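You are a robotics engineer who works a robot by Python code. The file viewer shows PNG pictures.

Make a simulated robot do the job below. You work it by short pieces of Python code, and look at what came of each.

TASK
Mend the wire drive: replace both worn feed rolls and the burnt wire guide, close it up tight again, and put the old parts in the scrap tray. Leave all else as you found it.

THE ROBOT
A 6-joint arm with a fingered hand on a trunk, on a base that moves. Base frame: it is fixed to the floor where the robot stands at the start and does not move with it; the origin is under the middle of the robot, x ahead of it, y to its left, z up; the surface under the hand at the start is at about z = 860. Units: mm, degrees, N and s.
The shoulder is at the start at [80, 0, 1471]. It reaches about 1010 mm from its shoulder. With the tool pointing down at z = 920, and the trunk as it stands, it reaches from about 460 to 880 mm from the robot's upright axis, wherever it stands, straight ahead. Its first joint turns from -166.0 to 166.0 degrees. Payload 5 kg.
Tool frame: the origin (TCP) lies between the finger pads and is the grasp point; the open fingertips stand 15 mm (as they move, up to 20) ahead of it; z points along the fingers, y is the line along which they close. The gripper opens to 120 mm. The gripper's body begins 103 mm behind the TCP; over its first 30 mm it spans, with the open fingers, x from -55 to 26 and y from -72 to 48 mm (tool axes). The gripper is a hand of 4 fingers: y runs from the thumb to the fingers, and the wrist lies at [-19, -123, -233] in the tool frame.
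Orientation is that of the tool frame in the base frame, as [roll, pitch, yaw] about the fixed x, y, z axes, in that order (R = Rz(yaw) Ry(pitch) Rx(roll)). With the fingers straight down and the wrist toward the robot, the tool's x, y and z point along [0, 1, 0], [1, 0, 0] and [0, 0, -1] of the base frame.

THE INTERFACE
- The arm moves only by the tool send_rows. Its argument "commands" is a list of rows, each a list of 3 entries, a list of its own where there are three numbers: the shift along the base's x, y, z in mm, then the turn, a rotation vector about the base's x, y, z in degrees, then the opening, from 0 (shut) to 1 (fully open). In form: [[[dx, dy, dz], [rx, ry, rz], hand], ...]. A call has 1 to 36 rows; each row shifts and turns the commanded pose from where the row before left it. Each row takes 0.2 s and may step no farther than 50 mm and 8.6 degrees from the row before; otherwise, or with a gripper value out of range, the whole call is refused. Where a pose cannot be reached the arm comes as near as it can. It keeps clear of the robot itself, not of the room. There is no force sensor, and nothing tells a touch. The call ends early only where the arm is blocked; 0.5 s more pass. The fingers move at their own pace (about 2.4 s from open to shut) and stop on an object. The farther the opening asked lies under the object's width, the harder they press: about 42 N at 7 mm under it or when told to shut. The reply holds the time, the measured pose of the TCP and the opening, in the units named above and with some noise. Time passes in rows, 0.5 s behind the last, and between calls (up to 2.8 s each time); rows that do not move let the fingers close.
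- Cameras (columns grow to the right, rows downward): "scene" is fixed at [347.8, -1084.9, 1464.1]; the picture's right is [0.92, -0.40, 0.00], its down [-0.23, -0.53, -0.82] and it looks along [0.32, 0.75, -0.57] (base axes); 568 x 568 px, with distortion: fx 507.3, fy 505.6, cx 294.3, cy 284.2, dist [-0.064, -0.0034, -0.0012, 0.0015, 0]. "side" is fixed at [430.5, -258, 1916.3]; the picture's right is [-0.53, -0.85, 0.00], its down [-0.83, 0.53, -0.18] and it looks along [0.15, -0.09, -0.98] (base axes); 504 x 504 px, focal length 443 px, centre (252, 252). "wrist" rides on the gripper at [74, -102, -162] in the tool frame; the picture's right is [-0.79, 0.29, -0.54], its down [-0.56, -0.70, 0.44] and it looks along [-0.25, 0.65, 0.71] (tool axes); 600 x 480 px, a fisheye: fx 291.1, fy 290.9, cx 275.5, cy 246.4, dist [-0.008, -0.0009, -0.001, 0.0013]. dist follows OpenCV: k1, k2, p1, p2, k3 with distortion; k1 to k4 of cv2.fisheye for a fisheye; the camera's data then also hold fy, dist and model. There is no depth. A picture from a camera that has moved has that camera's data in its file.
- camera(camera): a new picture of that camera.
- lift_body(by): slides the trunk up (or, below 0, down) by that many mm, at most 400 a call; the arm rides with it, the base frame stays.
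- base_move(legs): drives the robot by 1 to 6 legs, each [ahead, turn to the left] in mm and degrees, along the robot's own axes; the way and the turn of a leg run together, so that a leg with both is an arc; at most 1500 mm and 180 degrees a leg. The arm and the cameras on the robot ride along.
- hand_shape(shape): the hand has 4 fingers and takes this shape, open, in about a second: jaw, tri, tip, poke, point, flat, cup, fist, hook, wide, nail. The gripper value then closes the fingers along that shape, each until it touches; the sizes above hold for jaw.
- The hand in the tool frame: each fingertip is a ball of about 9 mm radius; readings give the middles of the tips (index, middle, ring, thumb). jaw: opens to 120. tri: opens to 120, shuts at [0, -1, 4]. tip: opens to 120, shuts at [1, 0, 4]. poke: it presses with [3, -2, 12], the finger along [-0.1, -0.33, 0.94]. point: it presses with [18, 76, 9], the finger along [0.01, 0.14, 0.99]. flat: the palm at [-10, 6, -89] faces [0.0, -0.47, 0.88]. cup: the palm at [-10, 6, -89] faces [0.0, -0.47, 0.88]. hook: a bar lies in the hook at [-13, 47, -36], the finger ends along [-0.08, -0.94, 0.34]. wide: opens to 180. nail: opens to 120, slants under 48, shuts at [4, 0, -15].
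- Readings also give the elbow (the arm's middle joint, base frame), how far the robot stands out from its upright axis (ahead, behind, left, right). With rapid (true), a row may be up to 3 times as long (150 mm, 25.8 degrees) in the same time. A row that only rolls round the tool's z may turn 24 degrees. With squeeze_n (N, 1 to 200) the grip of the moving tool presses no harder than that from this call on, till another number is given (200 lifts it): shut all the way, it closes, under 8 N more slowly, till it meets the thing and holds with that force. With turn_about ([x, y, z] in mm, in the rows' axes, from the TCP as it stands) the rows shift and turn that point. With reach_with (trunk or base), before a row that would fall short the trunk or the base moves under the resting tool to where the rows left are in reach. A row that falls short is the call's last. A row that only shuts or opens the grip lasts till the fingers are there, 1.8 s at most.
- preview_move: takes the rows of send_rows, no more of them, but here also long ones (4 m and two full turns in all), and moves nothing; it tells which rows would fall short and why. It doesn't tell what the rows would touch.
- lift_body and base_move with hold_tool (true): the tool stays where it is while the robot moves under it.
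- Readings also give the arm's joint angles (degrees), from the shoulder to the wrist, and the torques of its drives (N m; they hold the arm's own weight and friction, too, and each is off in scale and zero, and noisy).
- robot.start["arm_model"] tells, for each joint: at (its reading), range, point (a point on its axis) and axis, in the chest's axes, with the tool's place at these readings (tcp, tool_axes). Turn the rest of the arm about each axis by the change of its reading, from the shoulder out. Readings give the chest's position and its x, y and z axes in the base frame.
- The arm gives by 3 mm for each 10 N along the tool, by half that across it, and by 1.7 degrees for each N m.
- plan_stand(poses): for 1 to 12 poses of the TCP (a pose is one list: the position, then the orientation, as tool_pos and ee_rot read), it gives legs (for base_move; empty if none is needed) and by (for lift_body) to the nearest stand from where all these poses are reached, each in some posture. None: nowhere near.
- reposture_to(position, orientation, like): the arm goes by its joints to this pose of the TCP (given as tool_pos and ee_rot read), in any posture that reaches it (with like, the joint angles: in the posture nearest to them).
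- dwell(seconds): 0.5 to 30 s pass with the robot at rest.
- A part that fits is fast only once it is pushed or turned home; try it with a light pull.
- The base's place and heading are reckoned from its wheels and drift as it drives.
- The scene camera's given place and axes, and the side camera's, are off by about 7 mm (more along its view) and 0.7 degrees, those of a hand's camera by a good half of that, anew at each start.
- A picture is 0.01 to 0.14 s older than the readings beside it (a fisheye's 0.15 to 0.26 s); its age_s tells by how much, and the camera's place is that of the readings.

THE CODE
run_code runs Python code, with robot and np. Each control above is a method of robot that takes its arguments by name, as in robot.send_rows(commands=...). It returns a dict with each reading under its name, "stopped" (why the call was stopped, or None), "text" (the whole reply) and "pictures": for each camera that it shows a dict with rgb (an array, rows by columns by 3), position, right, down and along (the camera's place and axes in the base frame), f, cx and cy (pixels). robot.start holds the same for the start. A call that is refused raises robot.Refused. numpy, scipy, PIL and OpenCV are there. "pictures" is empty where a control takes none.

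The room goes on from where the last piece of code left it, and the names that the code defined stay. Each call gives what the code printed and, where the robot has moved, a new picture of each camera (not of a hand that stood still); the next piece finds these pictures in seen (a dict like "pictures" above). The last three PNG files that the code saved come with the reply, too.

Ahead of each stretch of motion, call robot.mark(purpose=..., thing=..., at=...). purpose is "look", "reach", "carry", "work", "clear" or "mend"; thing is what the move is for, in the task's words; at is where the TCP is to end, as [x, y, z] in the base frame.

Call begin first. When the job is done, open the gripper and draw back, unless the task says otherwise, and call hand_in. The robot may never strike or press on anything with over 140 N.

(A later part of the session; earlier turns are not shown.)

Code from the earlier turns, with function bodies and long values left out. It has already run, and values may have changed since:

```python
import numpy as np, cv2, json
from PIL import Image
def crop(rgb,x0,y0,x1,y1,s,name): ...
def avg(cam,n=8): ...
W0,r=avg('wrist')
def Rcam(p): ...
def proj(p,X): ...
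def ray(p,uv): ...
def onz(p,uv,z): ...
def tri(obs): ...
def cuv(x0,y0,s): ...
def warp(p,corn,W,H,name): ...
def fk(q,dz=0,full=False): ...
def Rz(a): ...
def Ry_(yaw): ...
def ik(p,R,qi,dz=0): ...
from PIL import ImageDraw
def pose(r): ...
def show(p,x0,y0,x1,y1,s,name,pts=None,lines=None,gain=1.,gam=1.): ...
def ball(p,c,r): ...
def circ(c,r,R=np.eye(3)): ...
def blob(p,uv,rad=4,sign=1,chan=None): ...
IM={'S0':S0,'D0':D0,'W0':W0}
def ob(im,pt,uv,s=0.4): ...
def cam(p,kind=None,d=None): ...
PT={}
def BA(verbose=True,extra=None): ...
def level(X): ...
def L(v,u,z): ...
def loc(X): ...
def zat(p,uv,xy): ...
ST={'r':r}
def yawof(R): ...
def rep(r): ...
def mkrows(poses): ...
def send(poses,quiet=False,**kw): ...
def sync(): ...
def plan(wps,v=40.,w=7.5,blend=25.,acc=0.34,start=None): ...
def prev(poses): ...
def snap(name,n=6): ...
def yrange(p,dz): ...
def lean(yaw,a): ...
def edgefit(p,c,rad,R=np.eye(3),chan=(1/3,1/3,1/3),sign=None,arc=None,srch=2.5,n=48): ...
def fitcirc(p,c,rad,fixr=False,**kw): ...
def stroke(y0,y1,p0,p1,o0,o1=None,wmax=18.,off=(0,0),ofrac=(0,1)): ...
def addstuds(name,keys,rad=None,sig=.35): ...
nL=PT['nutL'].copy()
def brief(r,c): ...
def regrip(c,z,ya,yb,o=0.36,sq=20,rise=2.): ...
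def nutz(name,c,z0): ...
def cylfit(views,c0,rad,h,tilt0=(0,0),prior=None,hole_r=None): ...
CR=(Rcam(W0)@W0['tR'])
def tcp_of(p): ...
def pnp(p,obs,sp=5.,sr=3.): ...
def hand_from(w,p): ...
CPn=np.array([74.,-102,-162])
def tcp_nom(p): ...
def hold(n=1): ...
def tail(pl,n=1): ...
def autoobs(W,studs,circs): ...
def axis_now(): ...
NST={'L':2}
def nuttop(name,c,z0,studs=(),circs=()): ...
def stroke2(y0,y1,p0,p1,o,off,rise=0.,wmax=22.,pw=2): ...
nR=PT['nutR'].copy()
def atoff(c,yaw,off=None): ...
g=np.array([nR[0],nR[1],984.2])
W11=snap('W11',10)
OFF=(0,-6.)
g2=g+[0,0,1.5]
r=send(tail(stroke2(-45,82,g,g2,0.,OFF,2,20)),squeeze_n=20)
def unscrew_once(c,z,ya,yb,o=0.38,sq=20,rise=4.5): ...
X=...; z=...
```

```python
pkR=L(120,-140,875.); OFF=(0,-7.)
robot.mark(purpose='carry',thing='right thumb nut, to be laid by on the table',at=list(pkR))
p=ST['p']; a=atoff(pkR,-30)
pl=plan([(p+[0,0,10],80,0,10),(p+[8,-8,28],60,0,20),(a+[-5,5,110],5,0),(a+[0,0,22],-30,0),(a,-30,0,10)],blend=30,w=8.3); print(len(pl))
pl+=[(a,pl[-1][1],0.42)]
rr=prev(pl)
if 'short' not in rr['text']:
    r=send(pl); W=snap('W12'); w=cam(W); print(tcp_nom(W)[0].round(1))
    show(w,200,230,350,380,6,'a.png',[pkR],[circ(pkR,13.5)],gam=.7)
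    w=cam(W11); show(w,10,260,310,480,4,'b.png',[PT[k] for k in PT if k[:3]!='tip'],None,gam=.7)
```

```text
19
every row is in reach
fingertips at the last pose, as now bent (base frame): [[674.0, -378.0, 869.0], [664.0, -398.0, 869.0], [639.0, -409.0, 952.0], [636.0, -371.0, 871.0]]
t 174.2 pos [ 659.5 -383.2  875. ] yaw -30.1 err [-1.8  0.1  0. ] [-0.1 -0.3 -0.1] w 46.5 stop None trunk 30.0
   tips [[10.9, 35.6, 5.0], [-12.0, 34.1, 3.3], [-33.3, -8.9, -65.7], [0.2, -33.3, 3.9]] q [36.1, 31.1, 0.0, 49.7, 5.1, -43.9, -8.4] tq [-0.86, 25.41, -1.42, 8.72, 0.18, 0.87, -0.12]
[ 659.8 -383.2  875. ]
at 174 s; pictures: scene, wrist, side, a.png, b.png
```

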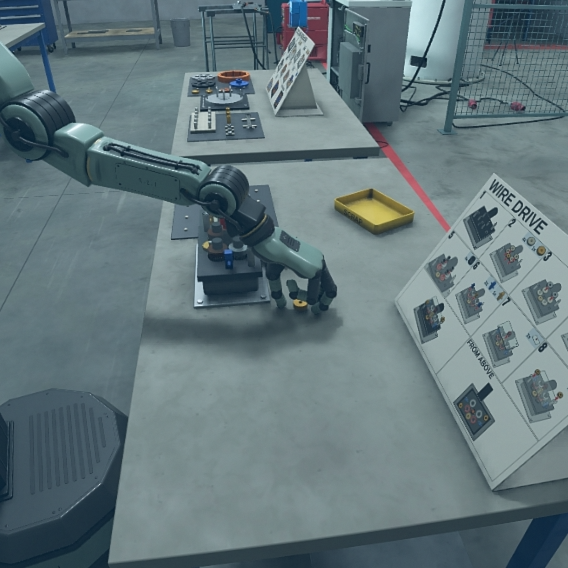

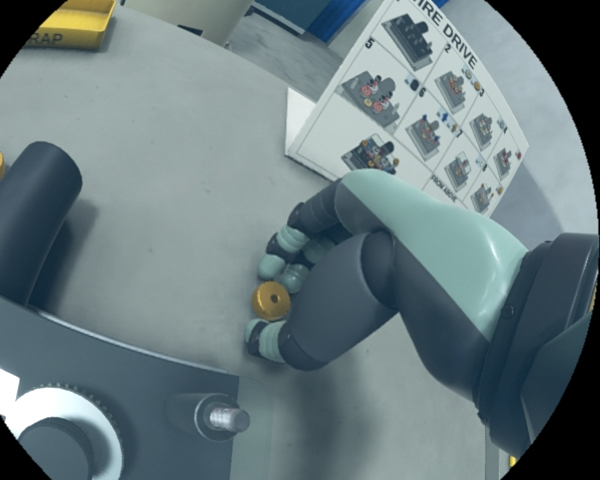

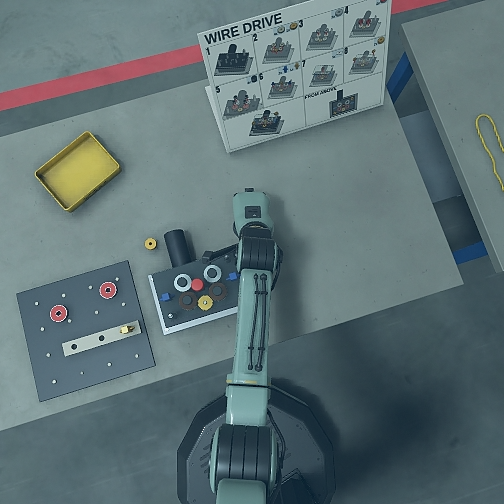

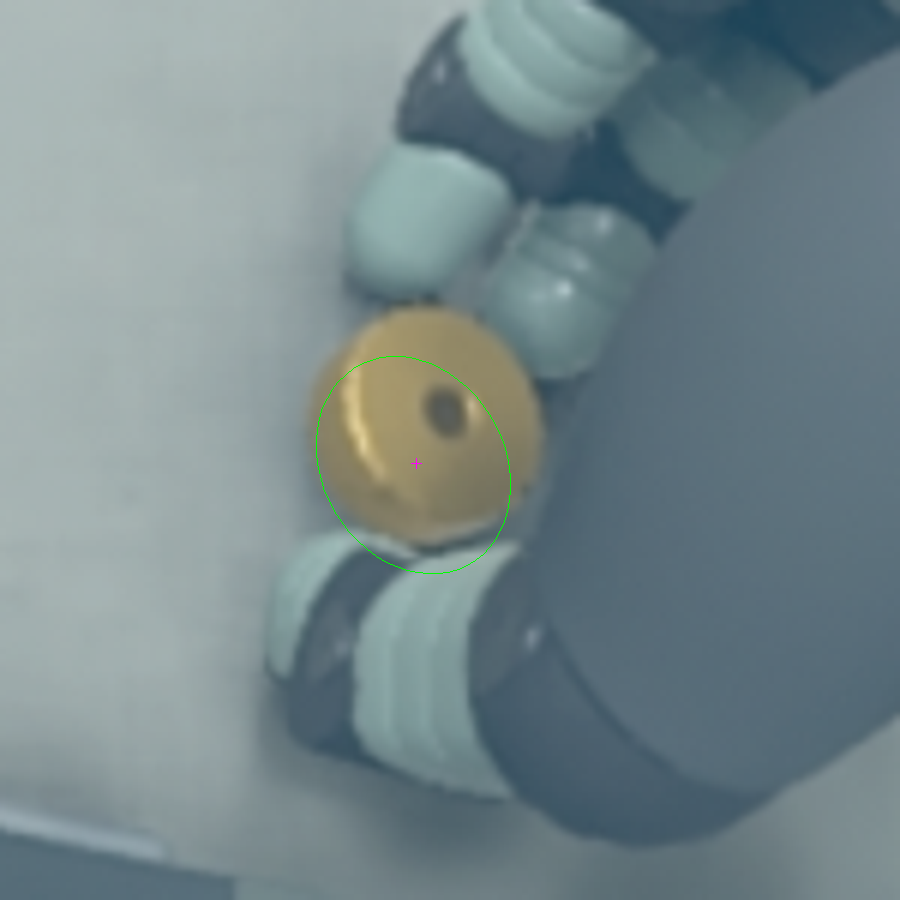

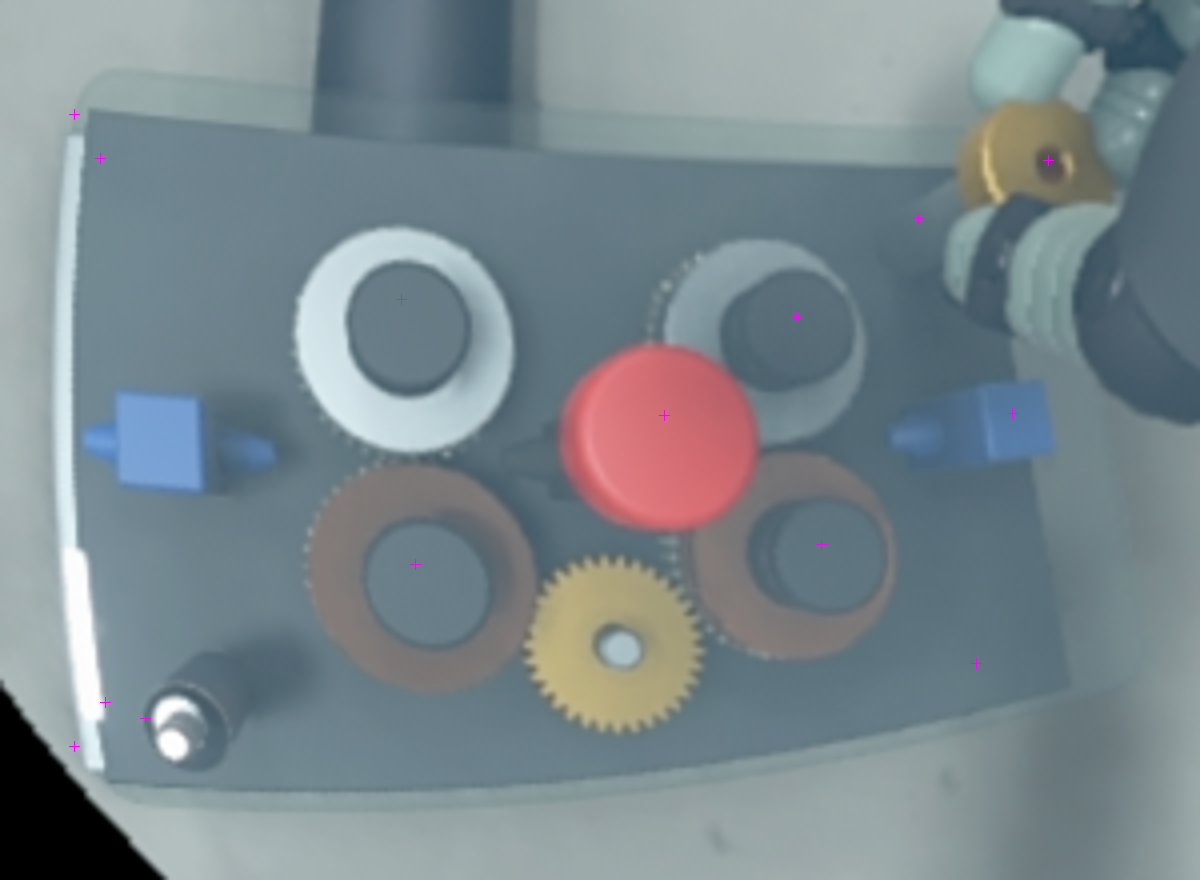

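```python
W=snap('W12',12); w=cam(W)
show(w,150,360,290,470,8,'a.png',[[nR[0],nR[1],z] for z in(960,965,970,975,980)],[circ([nR[0],nR[1],970],5),circ([nR[0],nR[1],977],3)],gam=.7,gain=1.3)
show(w,200,230,350,380,6,'b.png',[pkR],[circ(pkR,13.5)],gam=.7)
print(yrange(PT['knob'],60),yrange(PT['knob']+[0,0,40],60))
```

```text
[-120, 85] [-105, 70]
at 174 s; pictures: a.png, b.png
```

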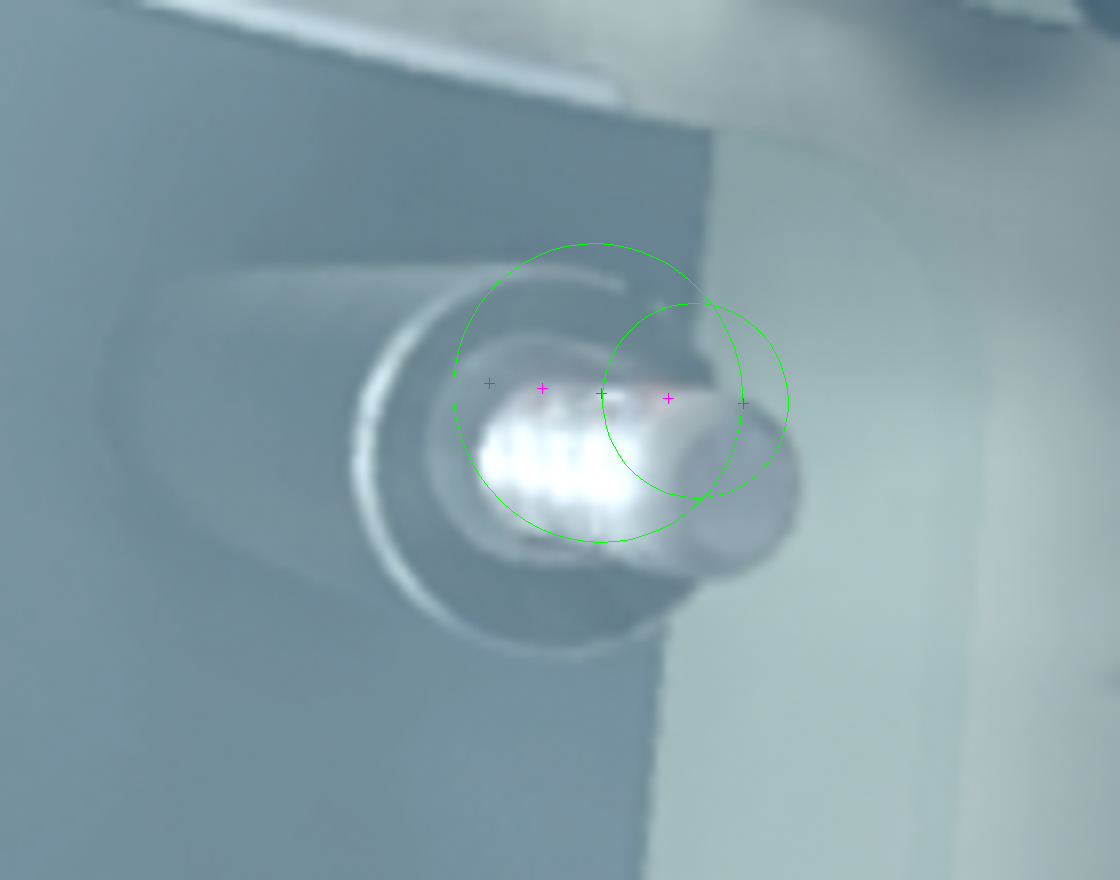

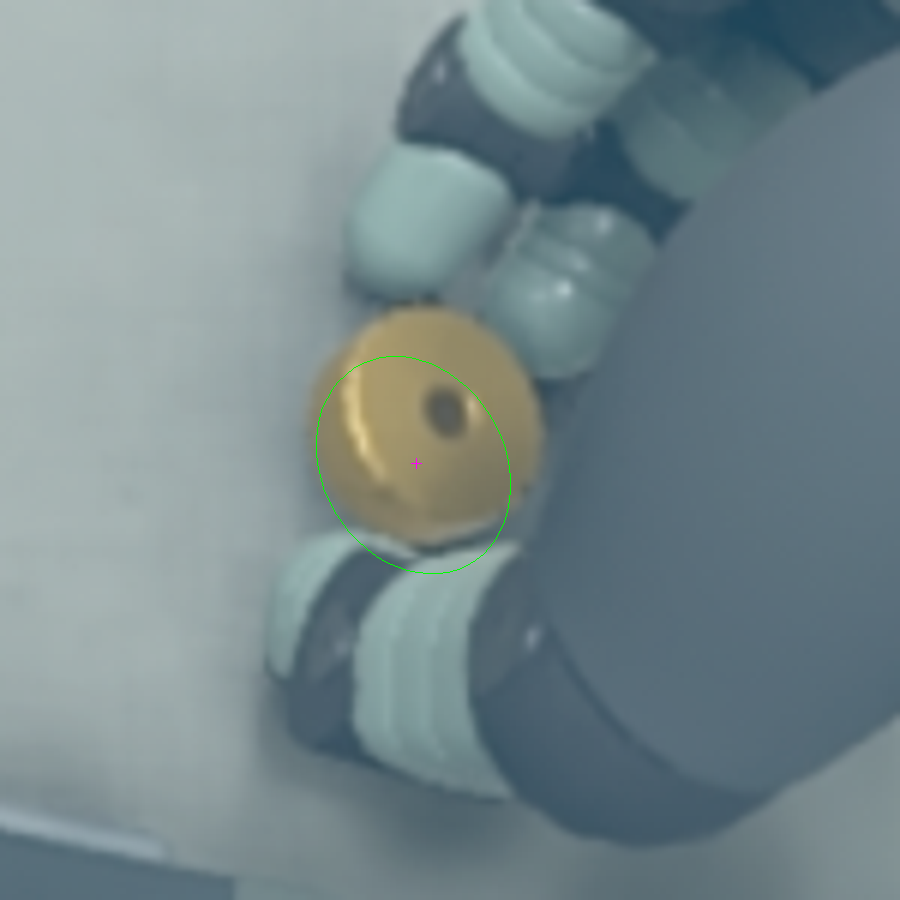

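```python
def vcam(p,R):
    q=dict(W0); q['position']=np.array(p)+R@CPn; M=CR@R.T; q['right'],q['down'],q['along']=M; return cam(q)
im=Image.fromarray(W11['rgb']).resize((1200,960),Image.BICUBIC); dr=ImageDraw.Draw(im)
kn=PT['knob'].copy()
for yaw in range(-120,91,15):
    w=vcam(atoff([kn[0],kn[1],1005],yaw,(0,-4)),Ry_(yaw))
    for n_,c,col in(('L',nL,(255,0,0)),('R',nR,(255,255,0))):
        u,v=proj(w,[c[0],c[1],980])[0]*2; dr.ellipse([u-4,v-4,u+4,v+4],fill=col); dr.text((u+5,v-5),str(yaw),fill=col)
im.save('a.png')
```

```text
at 174 s; pictures: a.png
```

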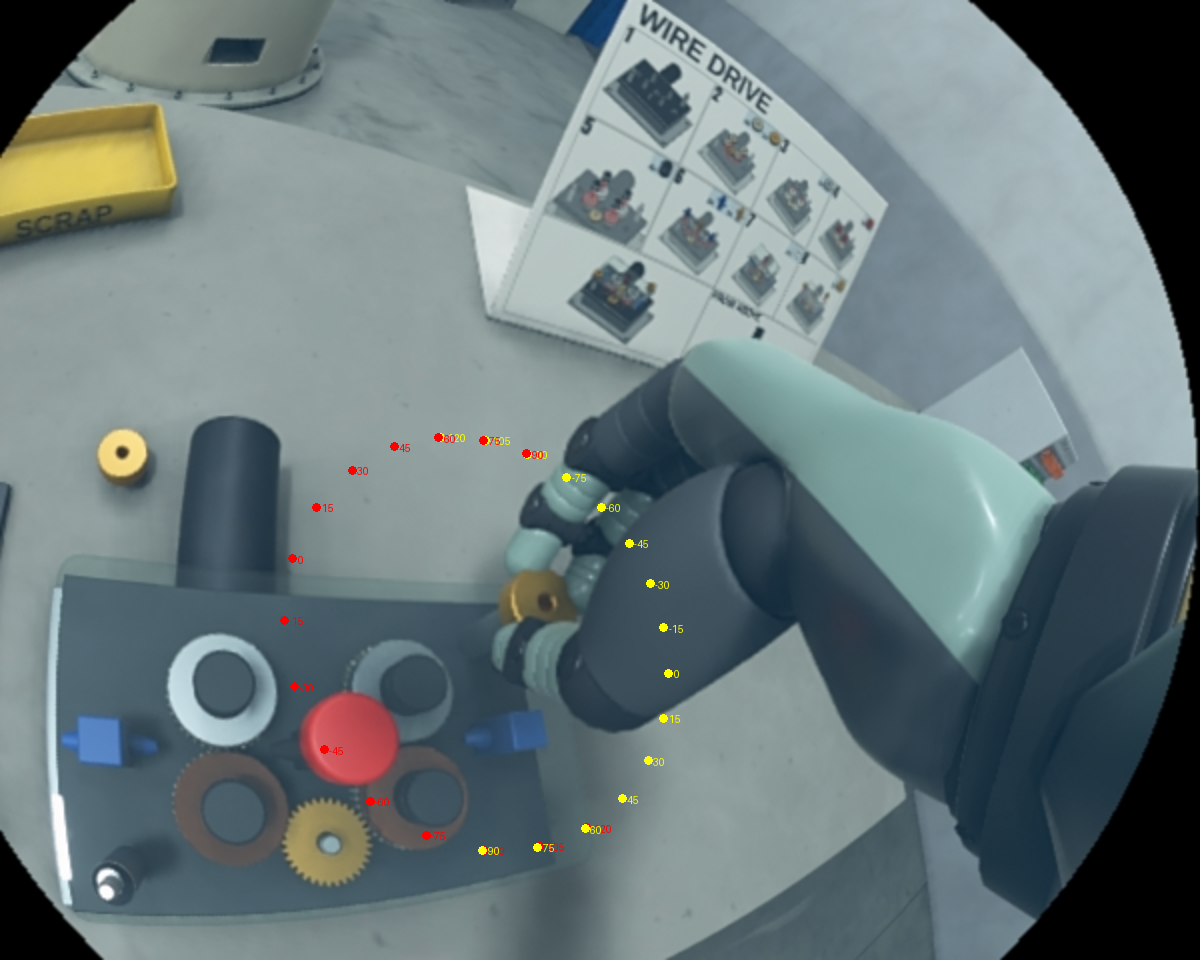

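```python
OFF=(0,-6.5); gK=np.array([kn[0],kn[1],990.]); a=atoff(gK,-25)
robot.mark(purpose='reach',thing='knob of the clear cover',at=list(a))
p=ST['p']
pl=plan([(p+[0,0,25],-30,.44,14),(p+[0,5,125],-29,.42),(a+[8,-15,32],-25,.40),(a+[0,0,22],-25,.40,20),(a,-25,.40,14)],blend=45)
r=send(tail(pl,2)); W=snap('W13',8); w=cam(W); print(tcp_nom(W)[0].round(1),ST['p'].round(1))
show(w,60,180,400,480,3.4,'a.png',[PT[k] for k in PT if k[:3]!='tip'],[circ(kn,13)],gam=.7)
```

```text
t 178.1 pos [ 580.5 -215.8  989. ] yaw -24.9 err [-1.3  0.6 -1. ] [-0.  -0.1  0.1] w 48.4 stop None trunk 30.0
   tips [[10.9, 33.5, 5.4], [-12.1, 33.3, 3.6], [-32.7, -9.4, -65.3], [0.4, -33.6, 3.5]] q [25.7, 7.5, 0.0, 104.6, 0.5, -75.0, -0.7] tq [-0.45, 17.84, -1.74, 10.6, 0.22, 1.31, -0.11]
[ 580.9 -216.7  988.7] [ 581.8 -216.4  990. ]
at 178 s; pictures: scene, wrist, side, a.png
```

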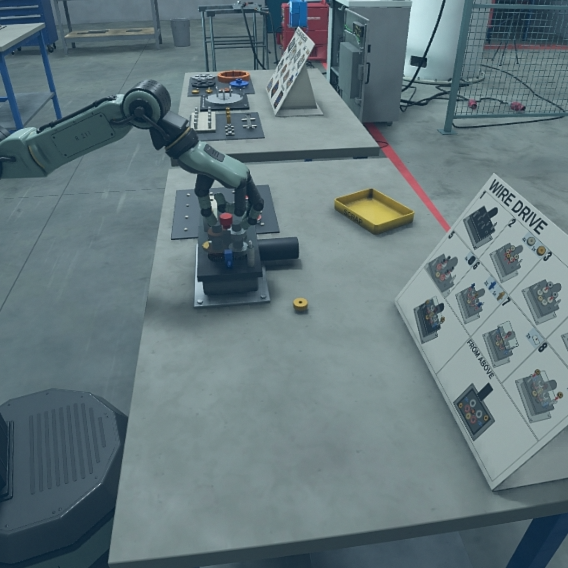

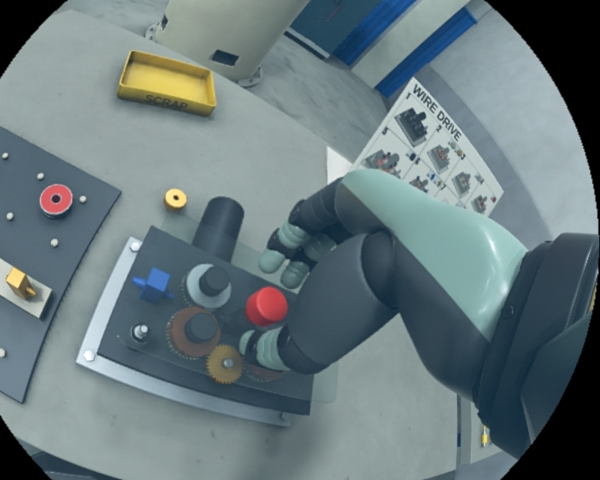

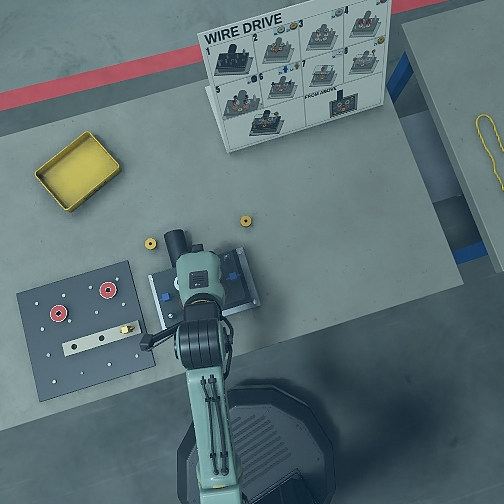

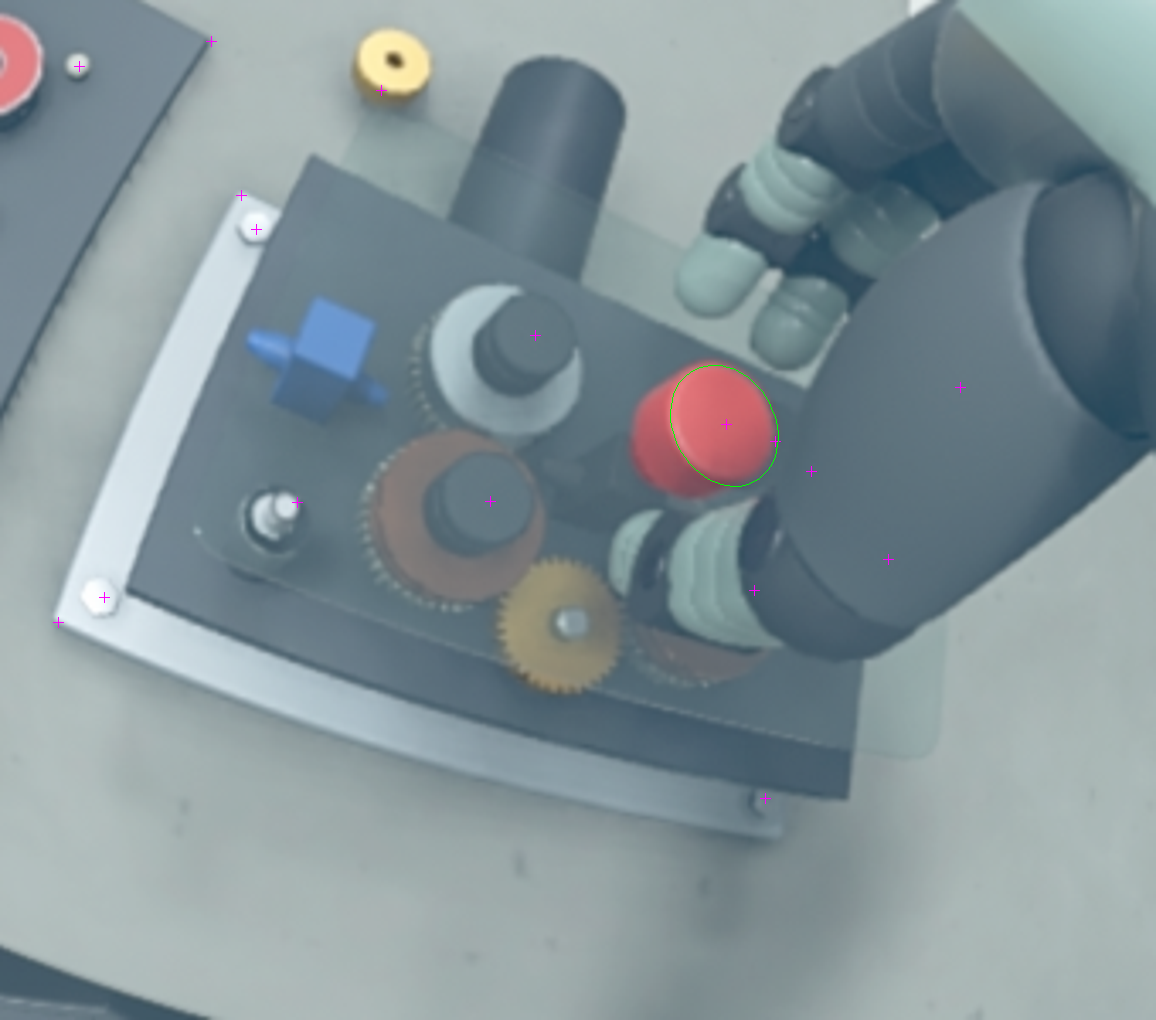

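```python
a=ST['p'].copy(); R=ST['R']
robot.mark(purpose='carry',thing='clear cover, to be laid by on the table',at=list(atoff(L(0,-222,886),-25)))
r=send([(a,R,0.),(a,R,0.),(a,R,0.)],squeeze_n=22); W14=snap('W14',8)
pl=plan([(a+[0,0,26],R,0)],v=7)
r=send(tail(pl)); W=snap('W15',8); w=cam(W); print(tcp_nom(W)[0].round(1),ST['p'].round(1))
show(w,60,180,400,480,3.4,'a.png',None,None,gam=.7)
S1,_=avg('scene',3); show(cam(S1),175,170,295,300,8,'b.png',gam=.7)
```

```text
t 180.8 pos [ 580.5 -215.8  988.9] yaw -24.9 err [-1.3  0.6 -1.1] [ 0.  -0.1  0.1] w 14.4 stop None trunk 30.0
   tips [[11.5, 11.0, 4.4], [-11.6, 7.7, 4.2], [-32.9, -8.0, -71.4], [-0.3, -26.7, 2.5]] q [25.7, 7.5, 0.0, 104.6, 0.5, -75.0, -0.7] tq [-0.52, 17.85, -1.36, 10.6, 0.18, 1.46, -0.14]
t 182.6 pos [ 581.6 -215.  1015.9] yaw -24.9 err [-0.2  1.4 -0.1] [-0.  -0.1  0.1] w 13.2 stop None trunk 30.0
   tips [[11.5, 11.0, 4.4], [-11.6, 7.7, 4.2], [-33.5, -4.7, -78.3], [-0.3, -26.7, 2.5]] q [25.5, 8.7, 0.0, 107.7, 0.4, -79.3, -0.5] tq [-0.44, 19.13, -2.01, 11.27, 0.16, 1.43, 0.01]
[ 583.6 -216.8 1014.9] [ 581.8 -216.4 1016. ]
at 183 s; pictures: scene, wrist, side, a.png, b.png
```

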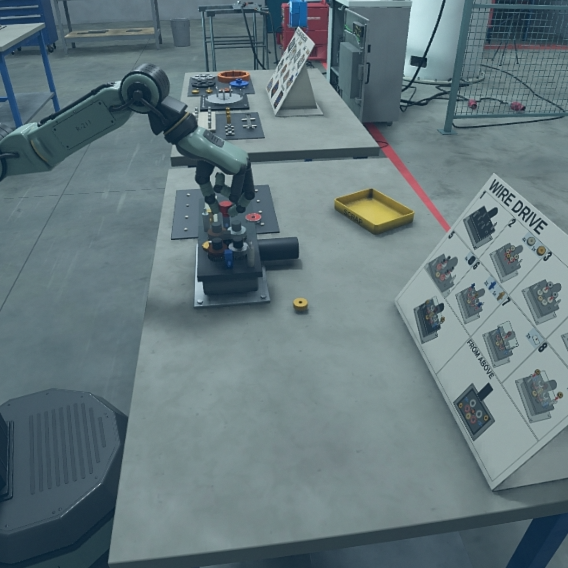

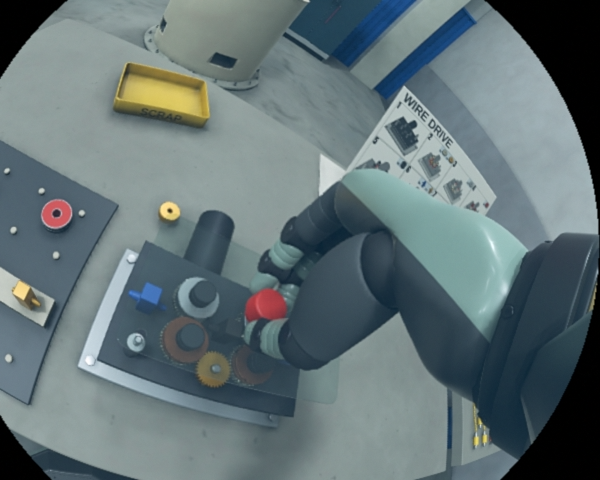

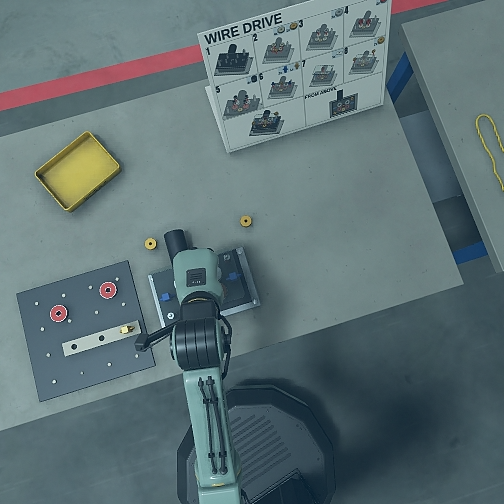

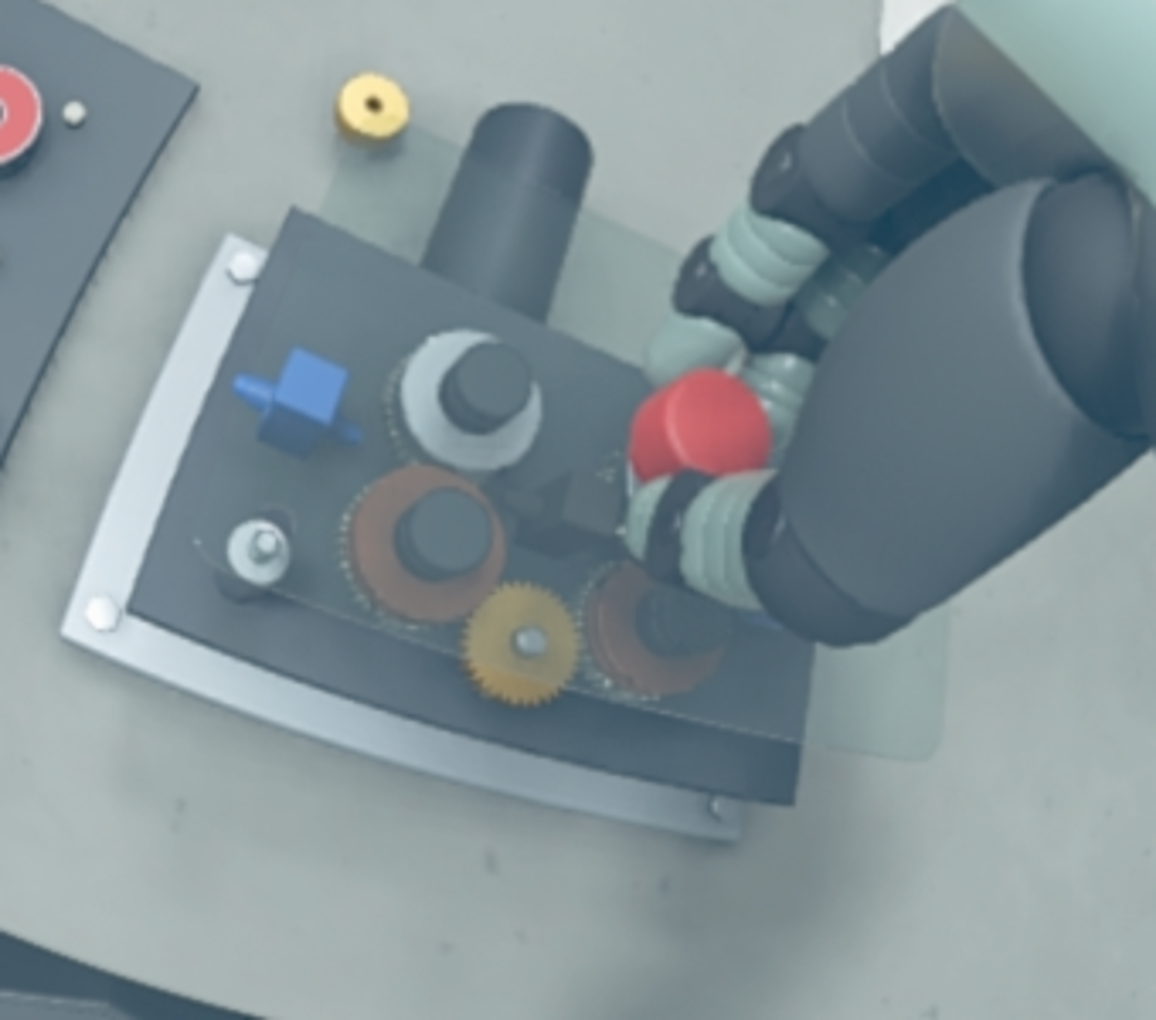

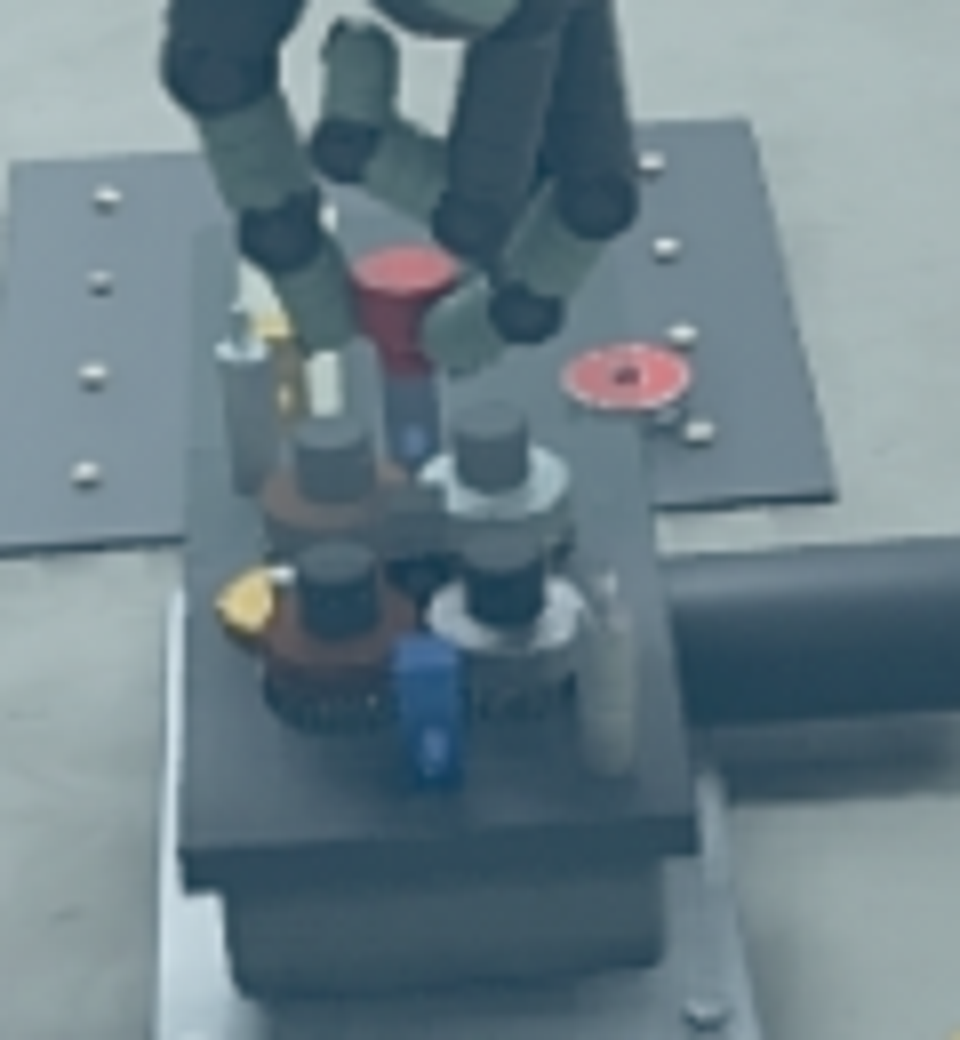

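```python
pkC=L(0,-226,885.5); a=atoff(pkC,-25); p=ST['p']
pl=plan([(np.array([*(p+(a-p)*.6)[:2],1022.]),-25,0),(a+[0,0,128],-25,0),(a+[0,0,16],-25,0),(a,-25,0,8)],blend=22,v=36); print(len(pl),[loc(x[0]).tolist() for x in pl])
rr=prev(pl)
if 'short' not in rr['text']:
    r=send(pl+[(a,pl[-1][1],.42)]+[(a,pl[-1][1],.42)])
    W=snap('W16',8); w=cam(W); print(tcp_nom(W)[0].round(1),ST['p'].round(1))
    show(w,60,180,400,480,3.4,'a.png',None,None,gam=.7)
```

```text
14 [[6.8, -7.2, 1016.3], [6.8, -25.2, 1017.1], [6.7, -55.2, 1018.4], [6.7, -90.9, 1020.0], [6.6, -126.6, 1021.3], [6.5, -162.2, 1019.6], [6.5, -197.8, 1016.3], [6.4, -226.2, 999.8], [6.4, -227.1, 964.2], [6.4, -227.1, 931.1], [6.4, -227.1, 909.3], [6.4, -227.1, 898.8], [6.4, -227.1, 890.8], [6.4, -227.1, 885.5]]
every row is in reach
fingertips at the last pose, as now bent (base frame): [[536.0, -428.0, 880.0], [524.0, -447.0, 881.0], [503.0, -461.0, 963.0], [498.0, -423.0, 882.0]]
t 187.2 pos [ 522.6 -434.6  885.9] yaw -24.9 err [-0.3 -0.   0.4] [-0.  -0.1  0.1] w 52.4 stop None trunk 30.0
   tips [[11.0, 33.6, 4.0], [-10.7, 34.2, 4.5], [-33.3, -9.5, -66.3], [0.3, -36.4, 2.1]] q [51.2, 19.7, 0.0, 70.1, 18.6, -57.1, -31.8] tq [-0.27, 22.99, -1.47, 10.76, 0.87, 1.11, -0.04]
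[ 521.5 -435.6  885.1] [ 522.9 -434.6  885.5]
at 187 s; pictures: scene, wrist, side, a.png
```

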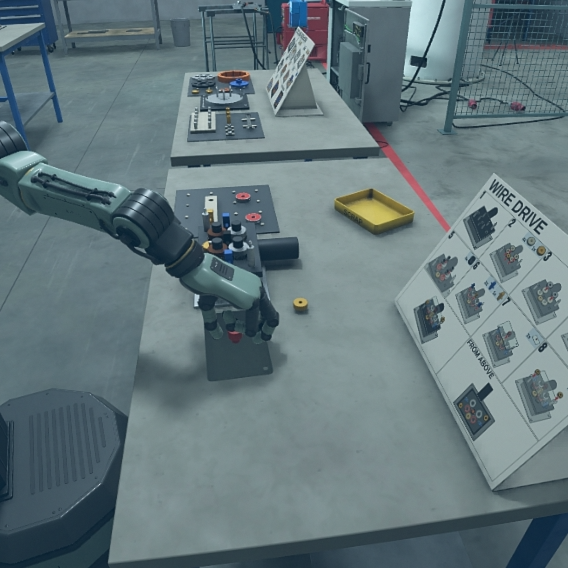

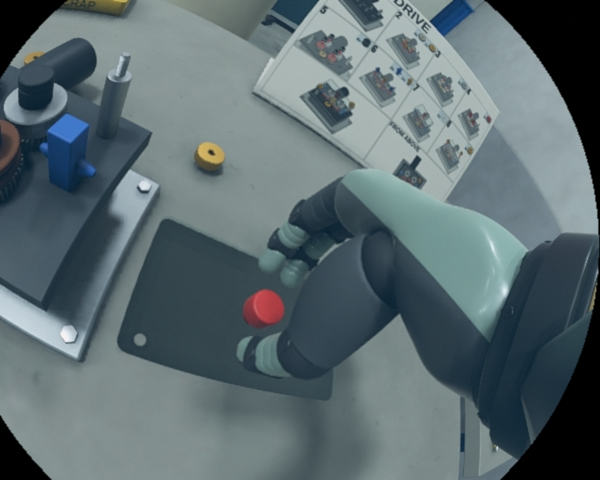

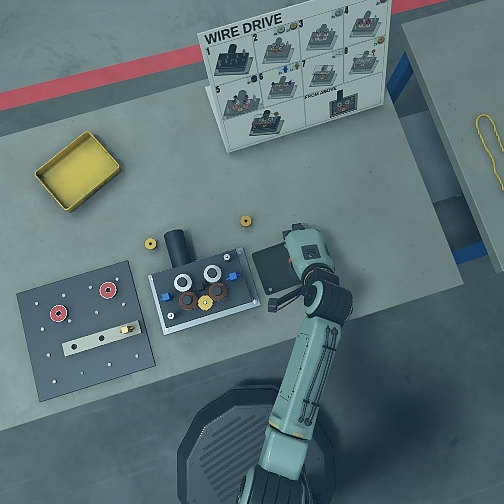

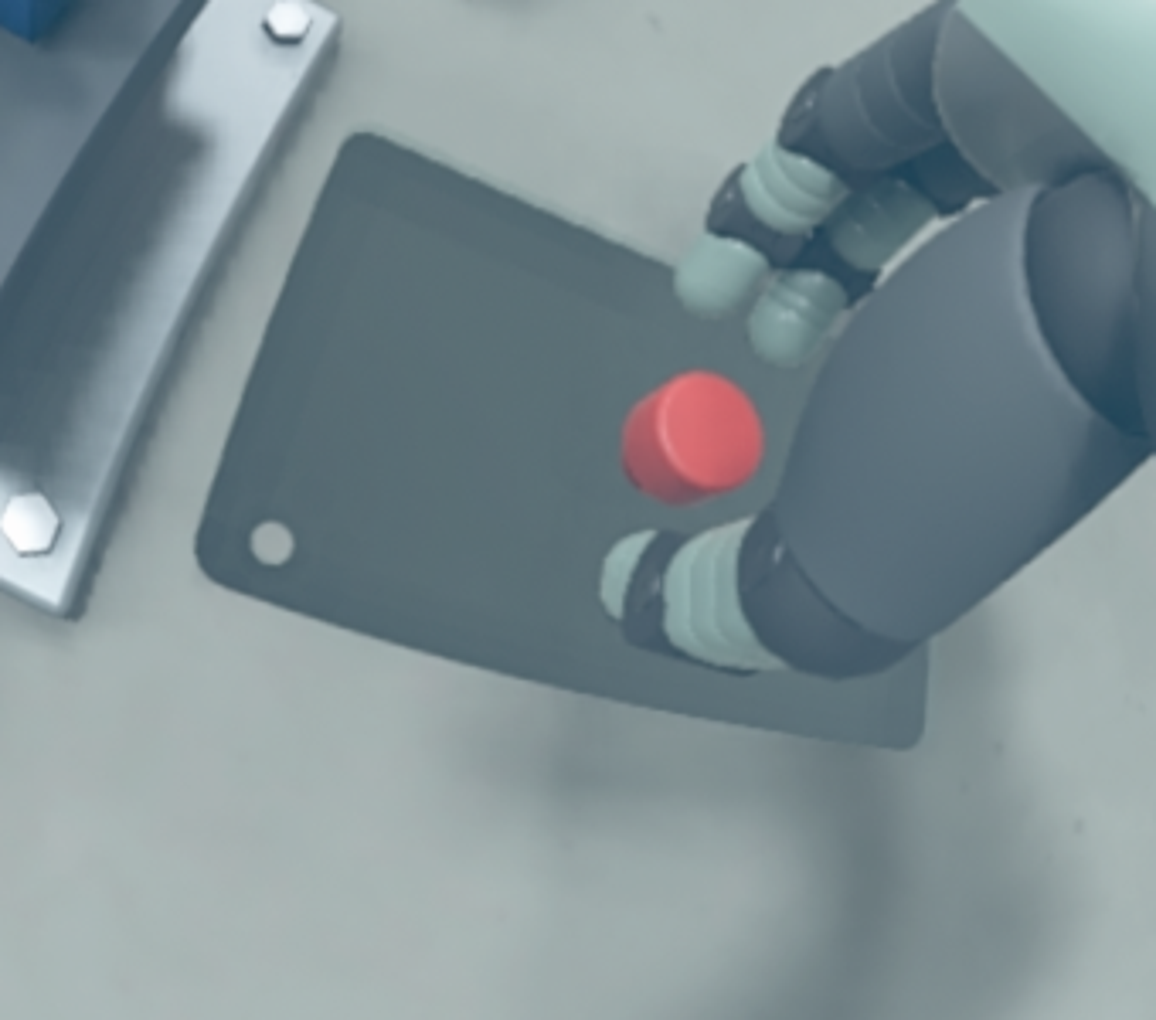

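```python
D2,_=avg('side',6); S2,_=avg('scene',6); D2.pop('ims'); S2.pop('ims'); IM['D2']=D2; IM['S2']=S2
show(cam(D2),145,240,265,340,10,'a.png',gam=.55,gain=1.3)
show(cam(S2),190,195,275,280,12,'b.png',gam=.55,gain=1.3)
show(cam(IM['W16']),0,30,170,230,6,'c.png',gam=.55,gain=1.3)
```

```text
at 187 s; pictures: a.png, b.png, c.png
```

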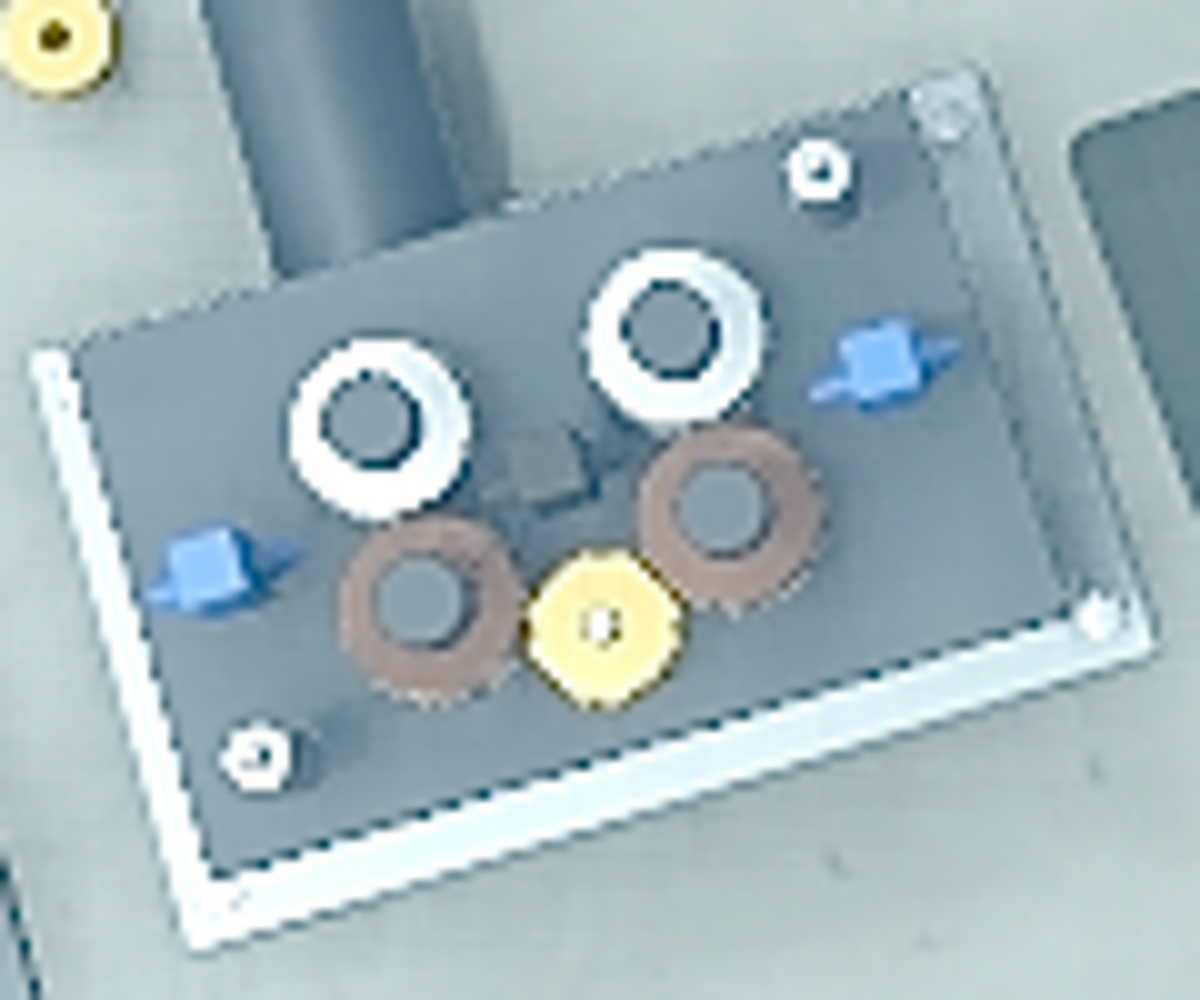

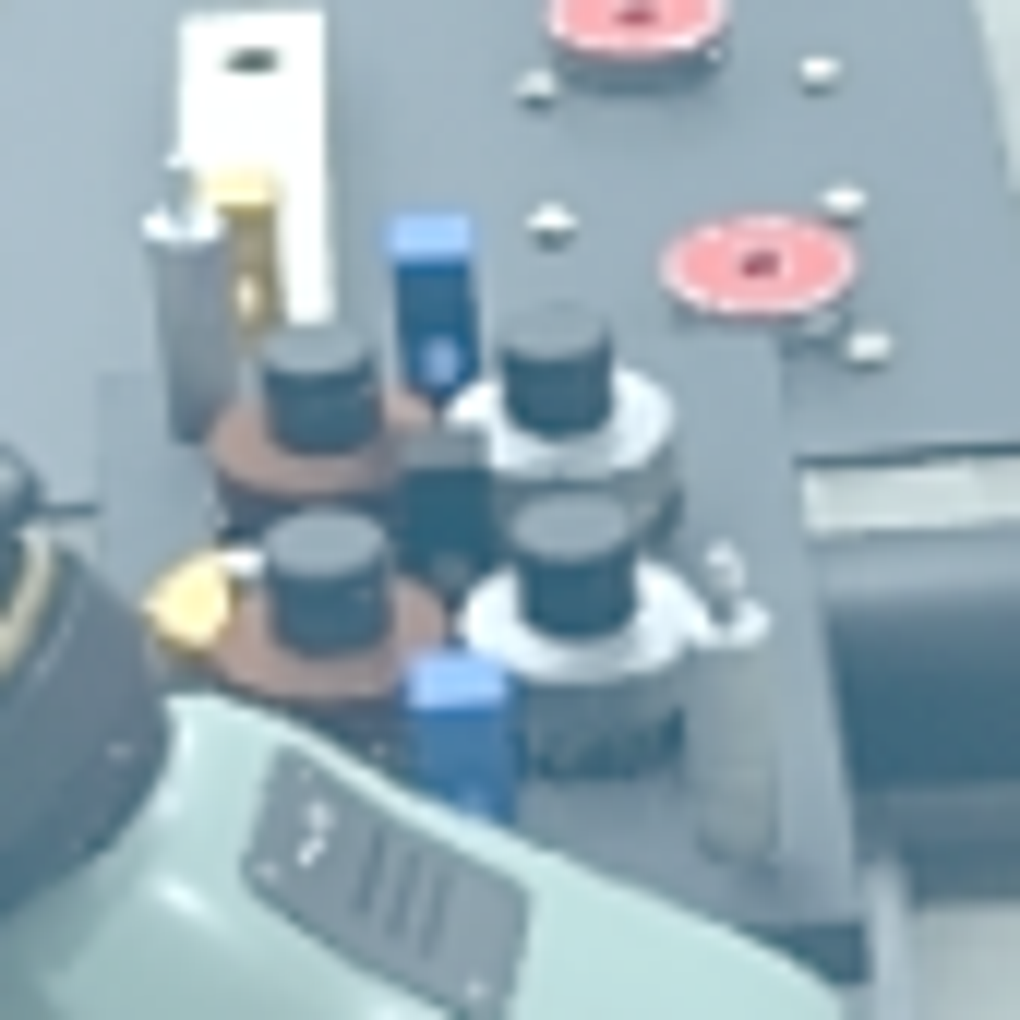

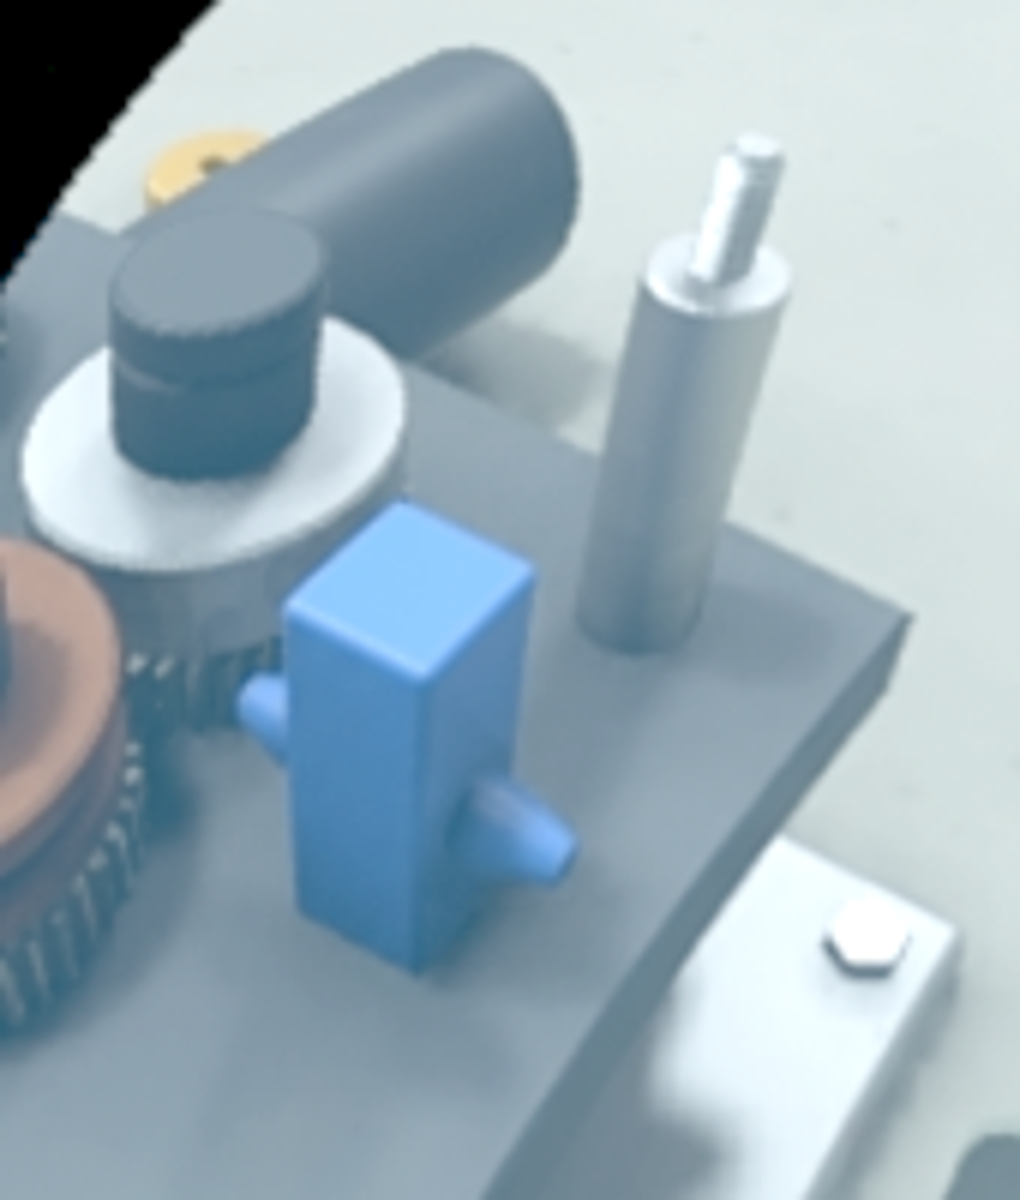

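```python
gG=L(0,0,957.)
robot.mark(purpose='reach',thing='burnt wire guide',at=list(gG))
p=ST['p']
pl=plan([(p+[0,0,30],-25,.44,20),(p+[2,10,130],-23,.6),(gG+[0,0,58],-15,.9)],blend=60)
r=send(pl,quiet=True)
r=robot.hand_shape(shape='tip'); ST['r']=r; ST['o']=1.; rep(r)
W=snap('W17',10); w=cam(W); print(tcp_nom(W)[0].round(1),ST['p'].round(1))
show(w,60,200,360,460,4,'a.png',[PT[k] for k in PT if k[:3]!='tip'],None,gam=.6,gain=1.2)
S3,_=avg('scene',3); tp_,tR_=tcp_nom(W); tips=tp_+W['tips']@tR_.T; s=cam(S3); show(s,160,110,300,250,7.5,'b.png',None,[ball(s,t,9) for t in tips],gam=.7)
```

```text
t 191.0 pos [ 573.8 -212.5 1015.4] yaw -15.2 err [-1.7  1.   0.4] [ 0.  -0.2 -0.2] w 111.1 stop None trunk 30.0
   tips [[1.4, 62.9, 5.8], [-12.8, -3.5, -52.1], [-33.3, -9.5, -66.3], [-0.7, -69.2, 1.5]] q [28.4, 8.3, 0.0, 108.0, 8.2, -79.9, -12.0] tq [-0.18, 17.62, -1.51, 10.65, 0.45, 1.36, 0.02]
[ 574.1 -212.9 1014.3] [ 575.5 -213.5 1015. ]
at 193 s; pictures: scene, wrist, side, a.png, b.png
```

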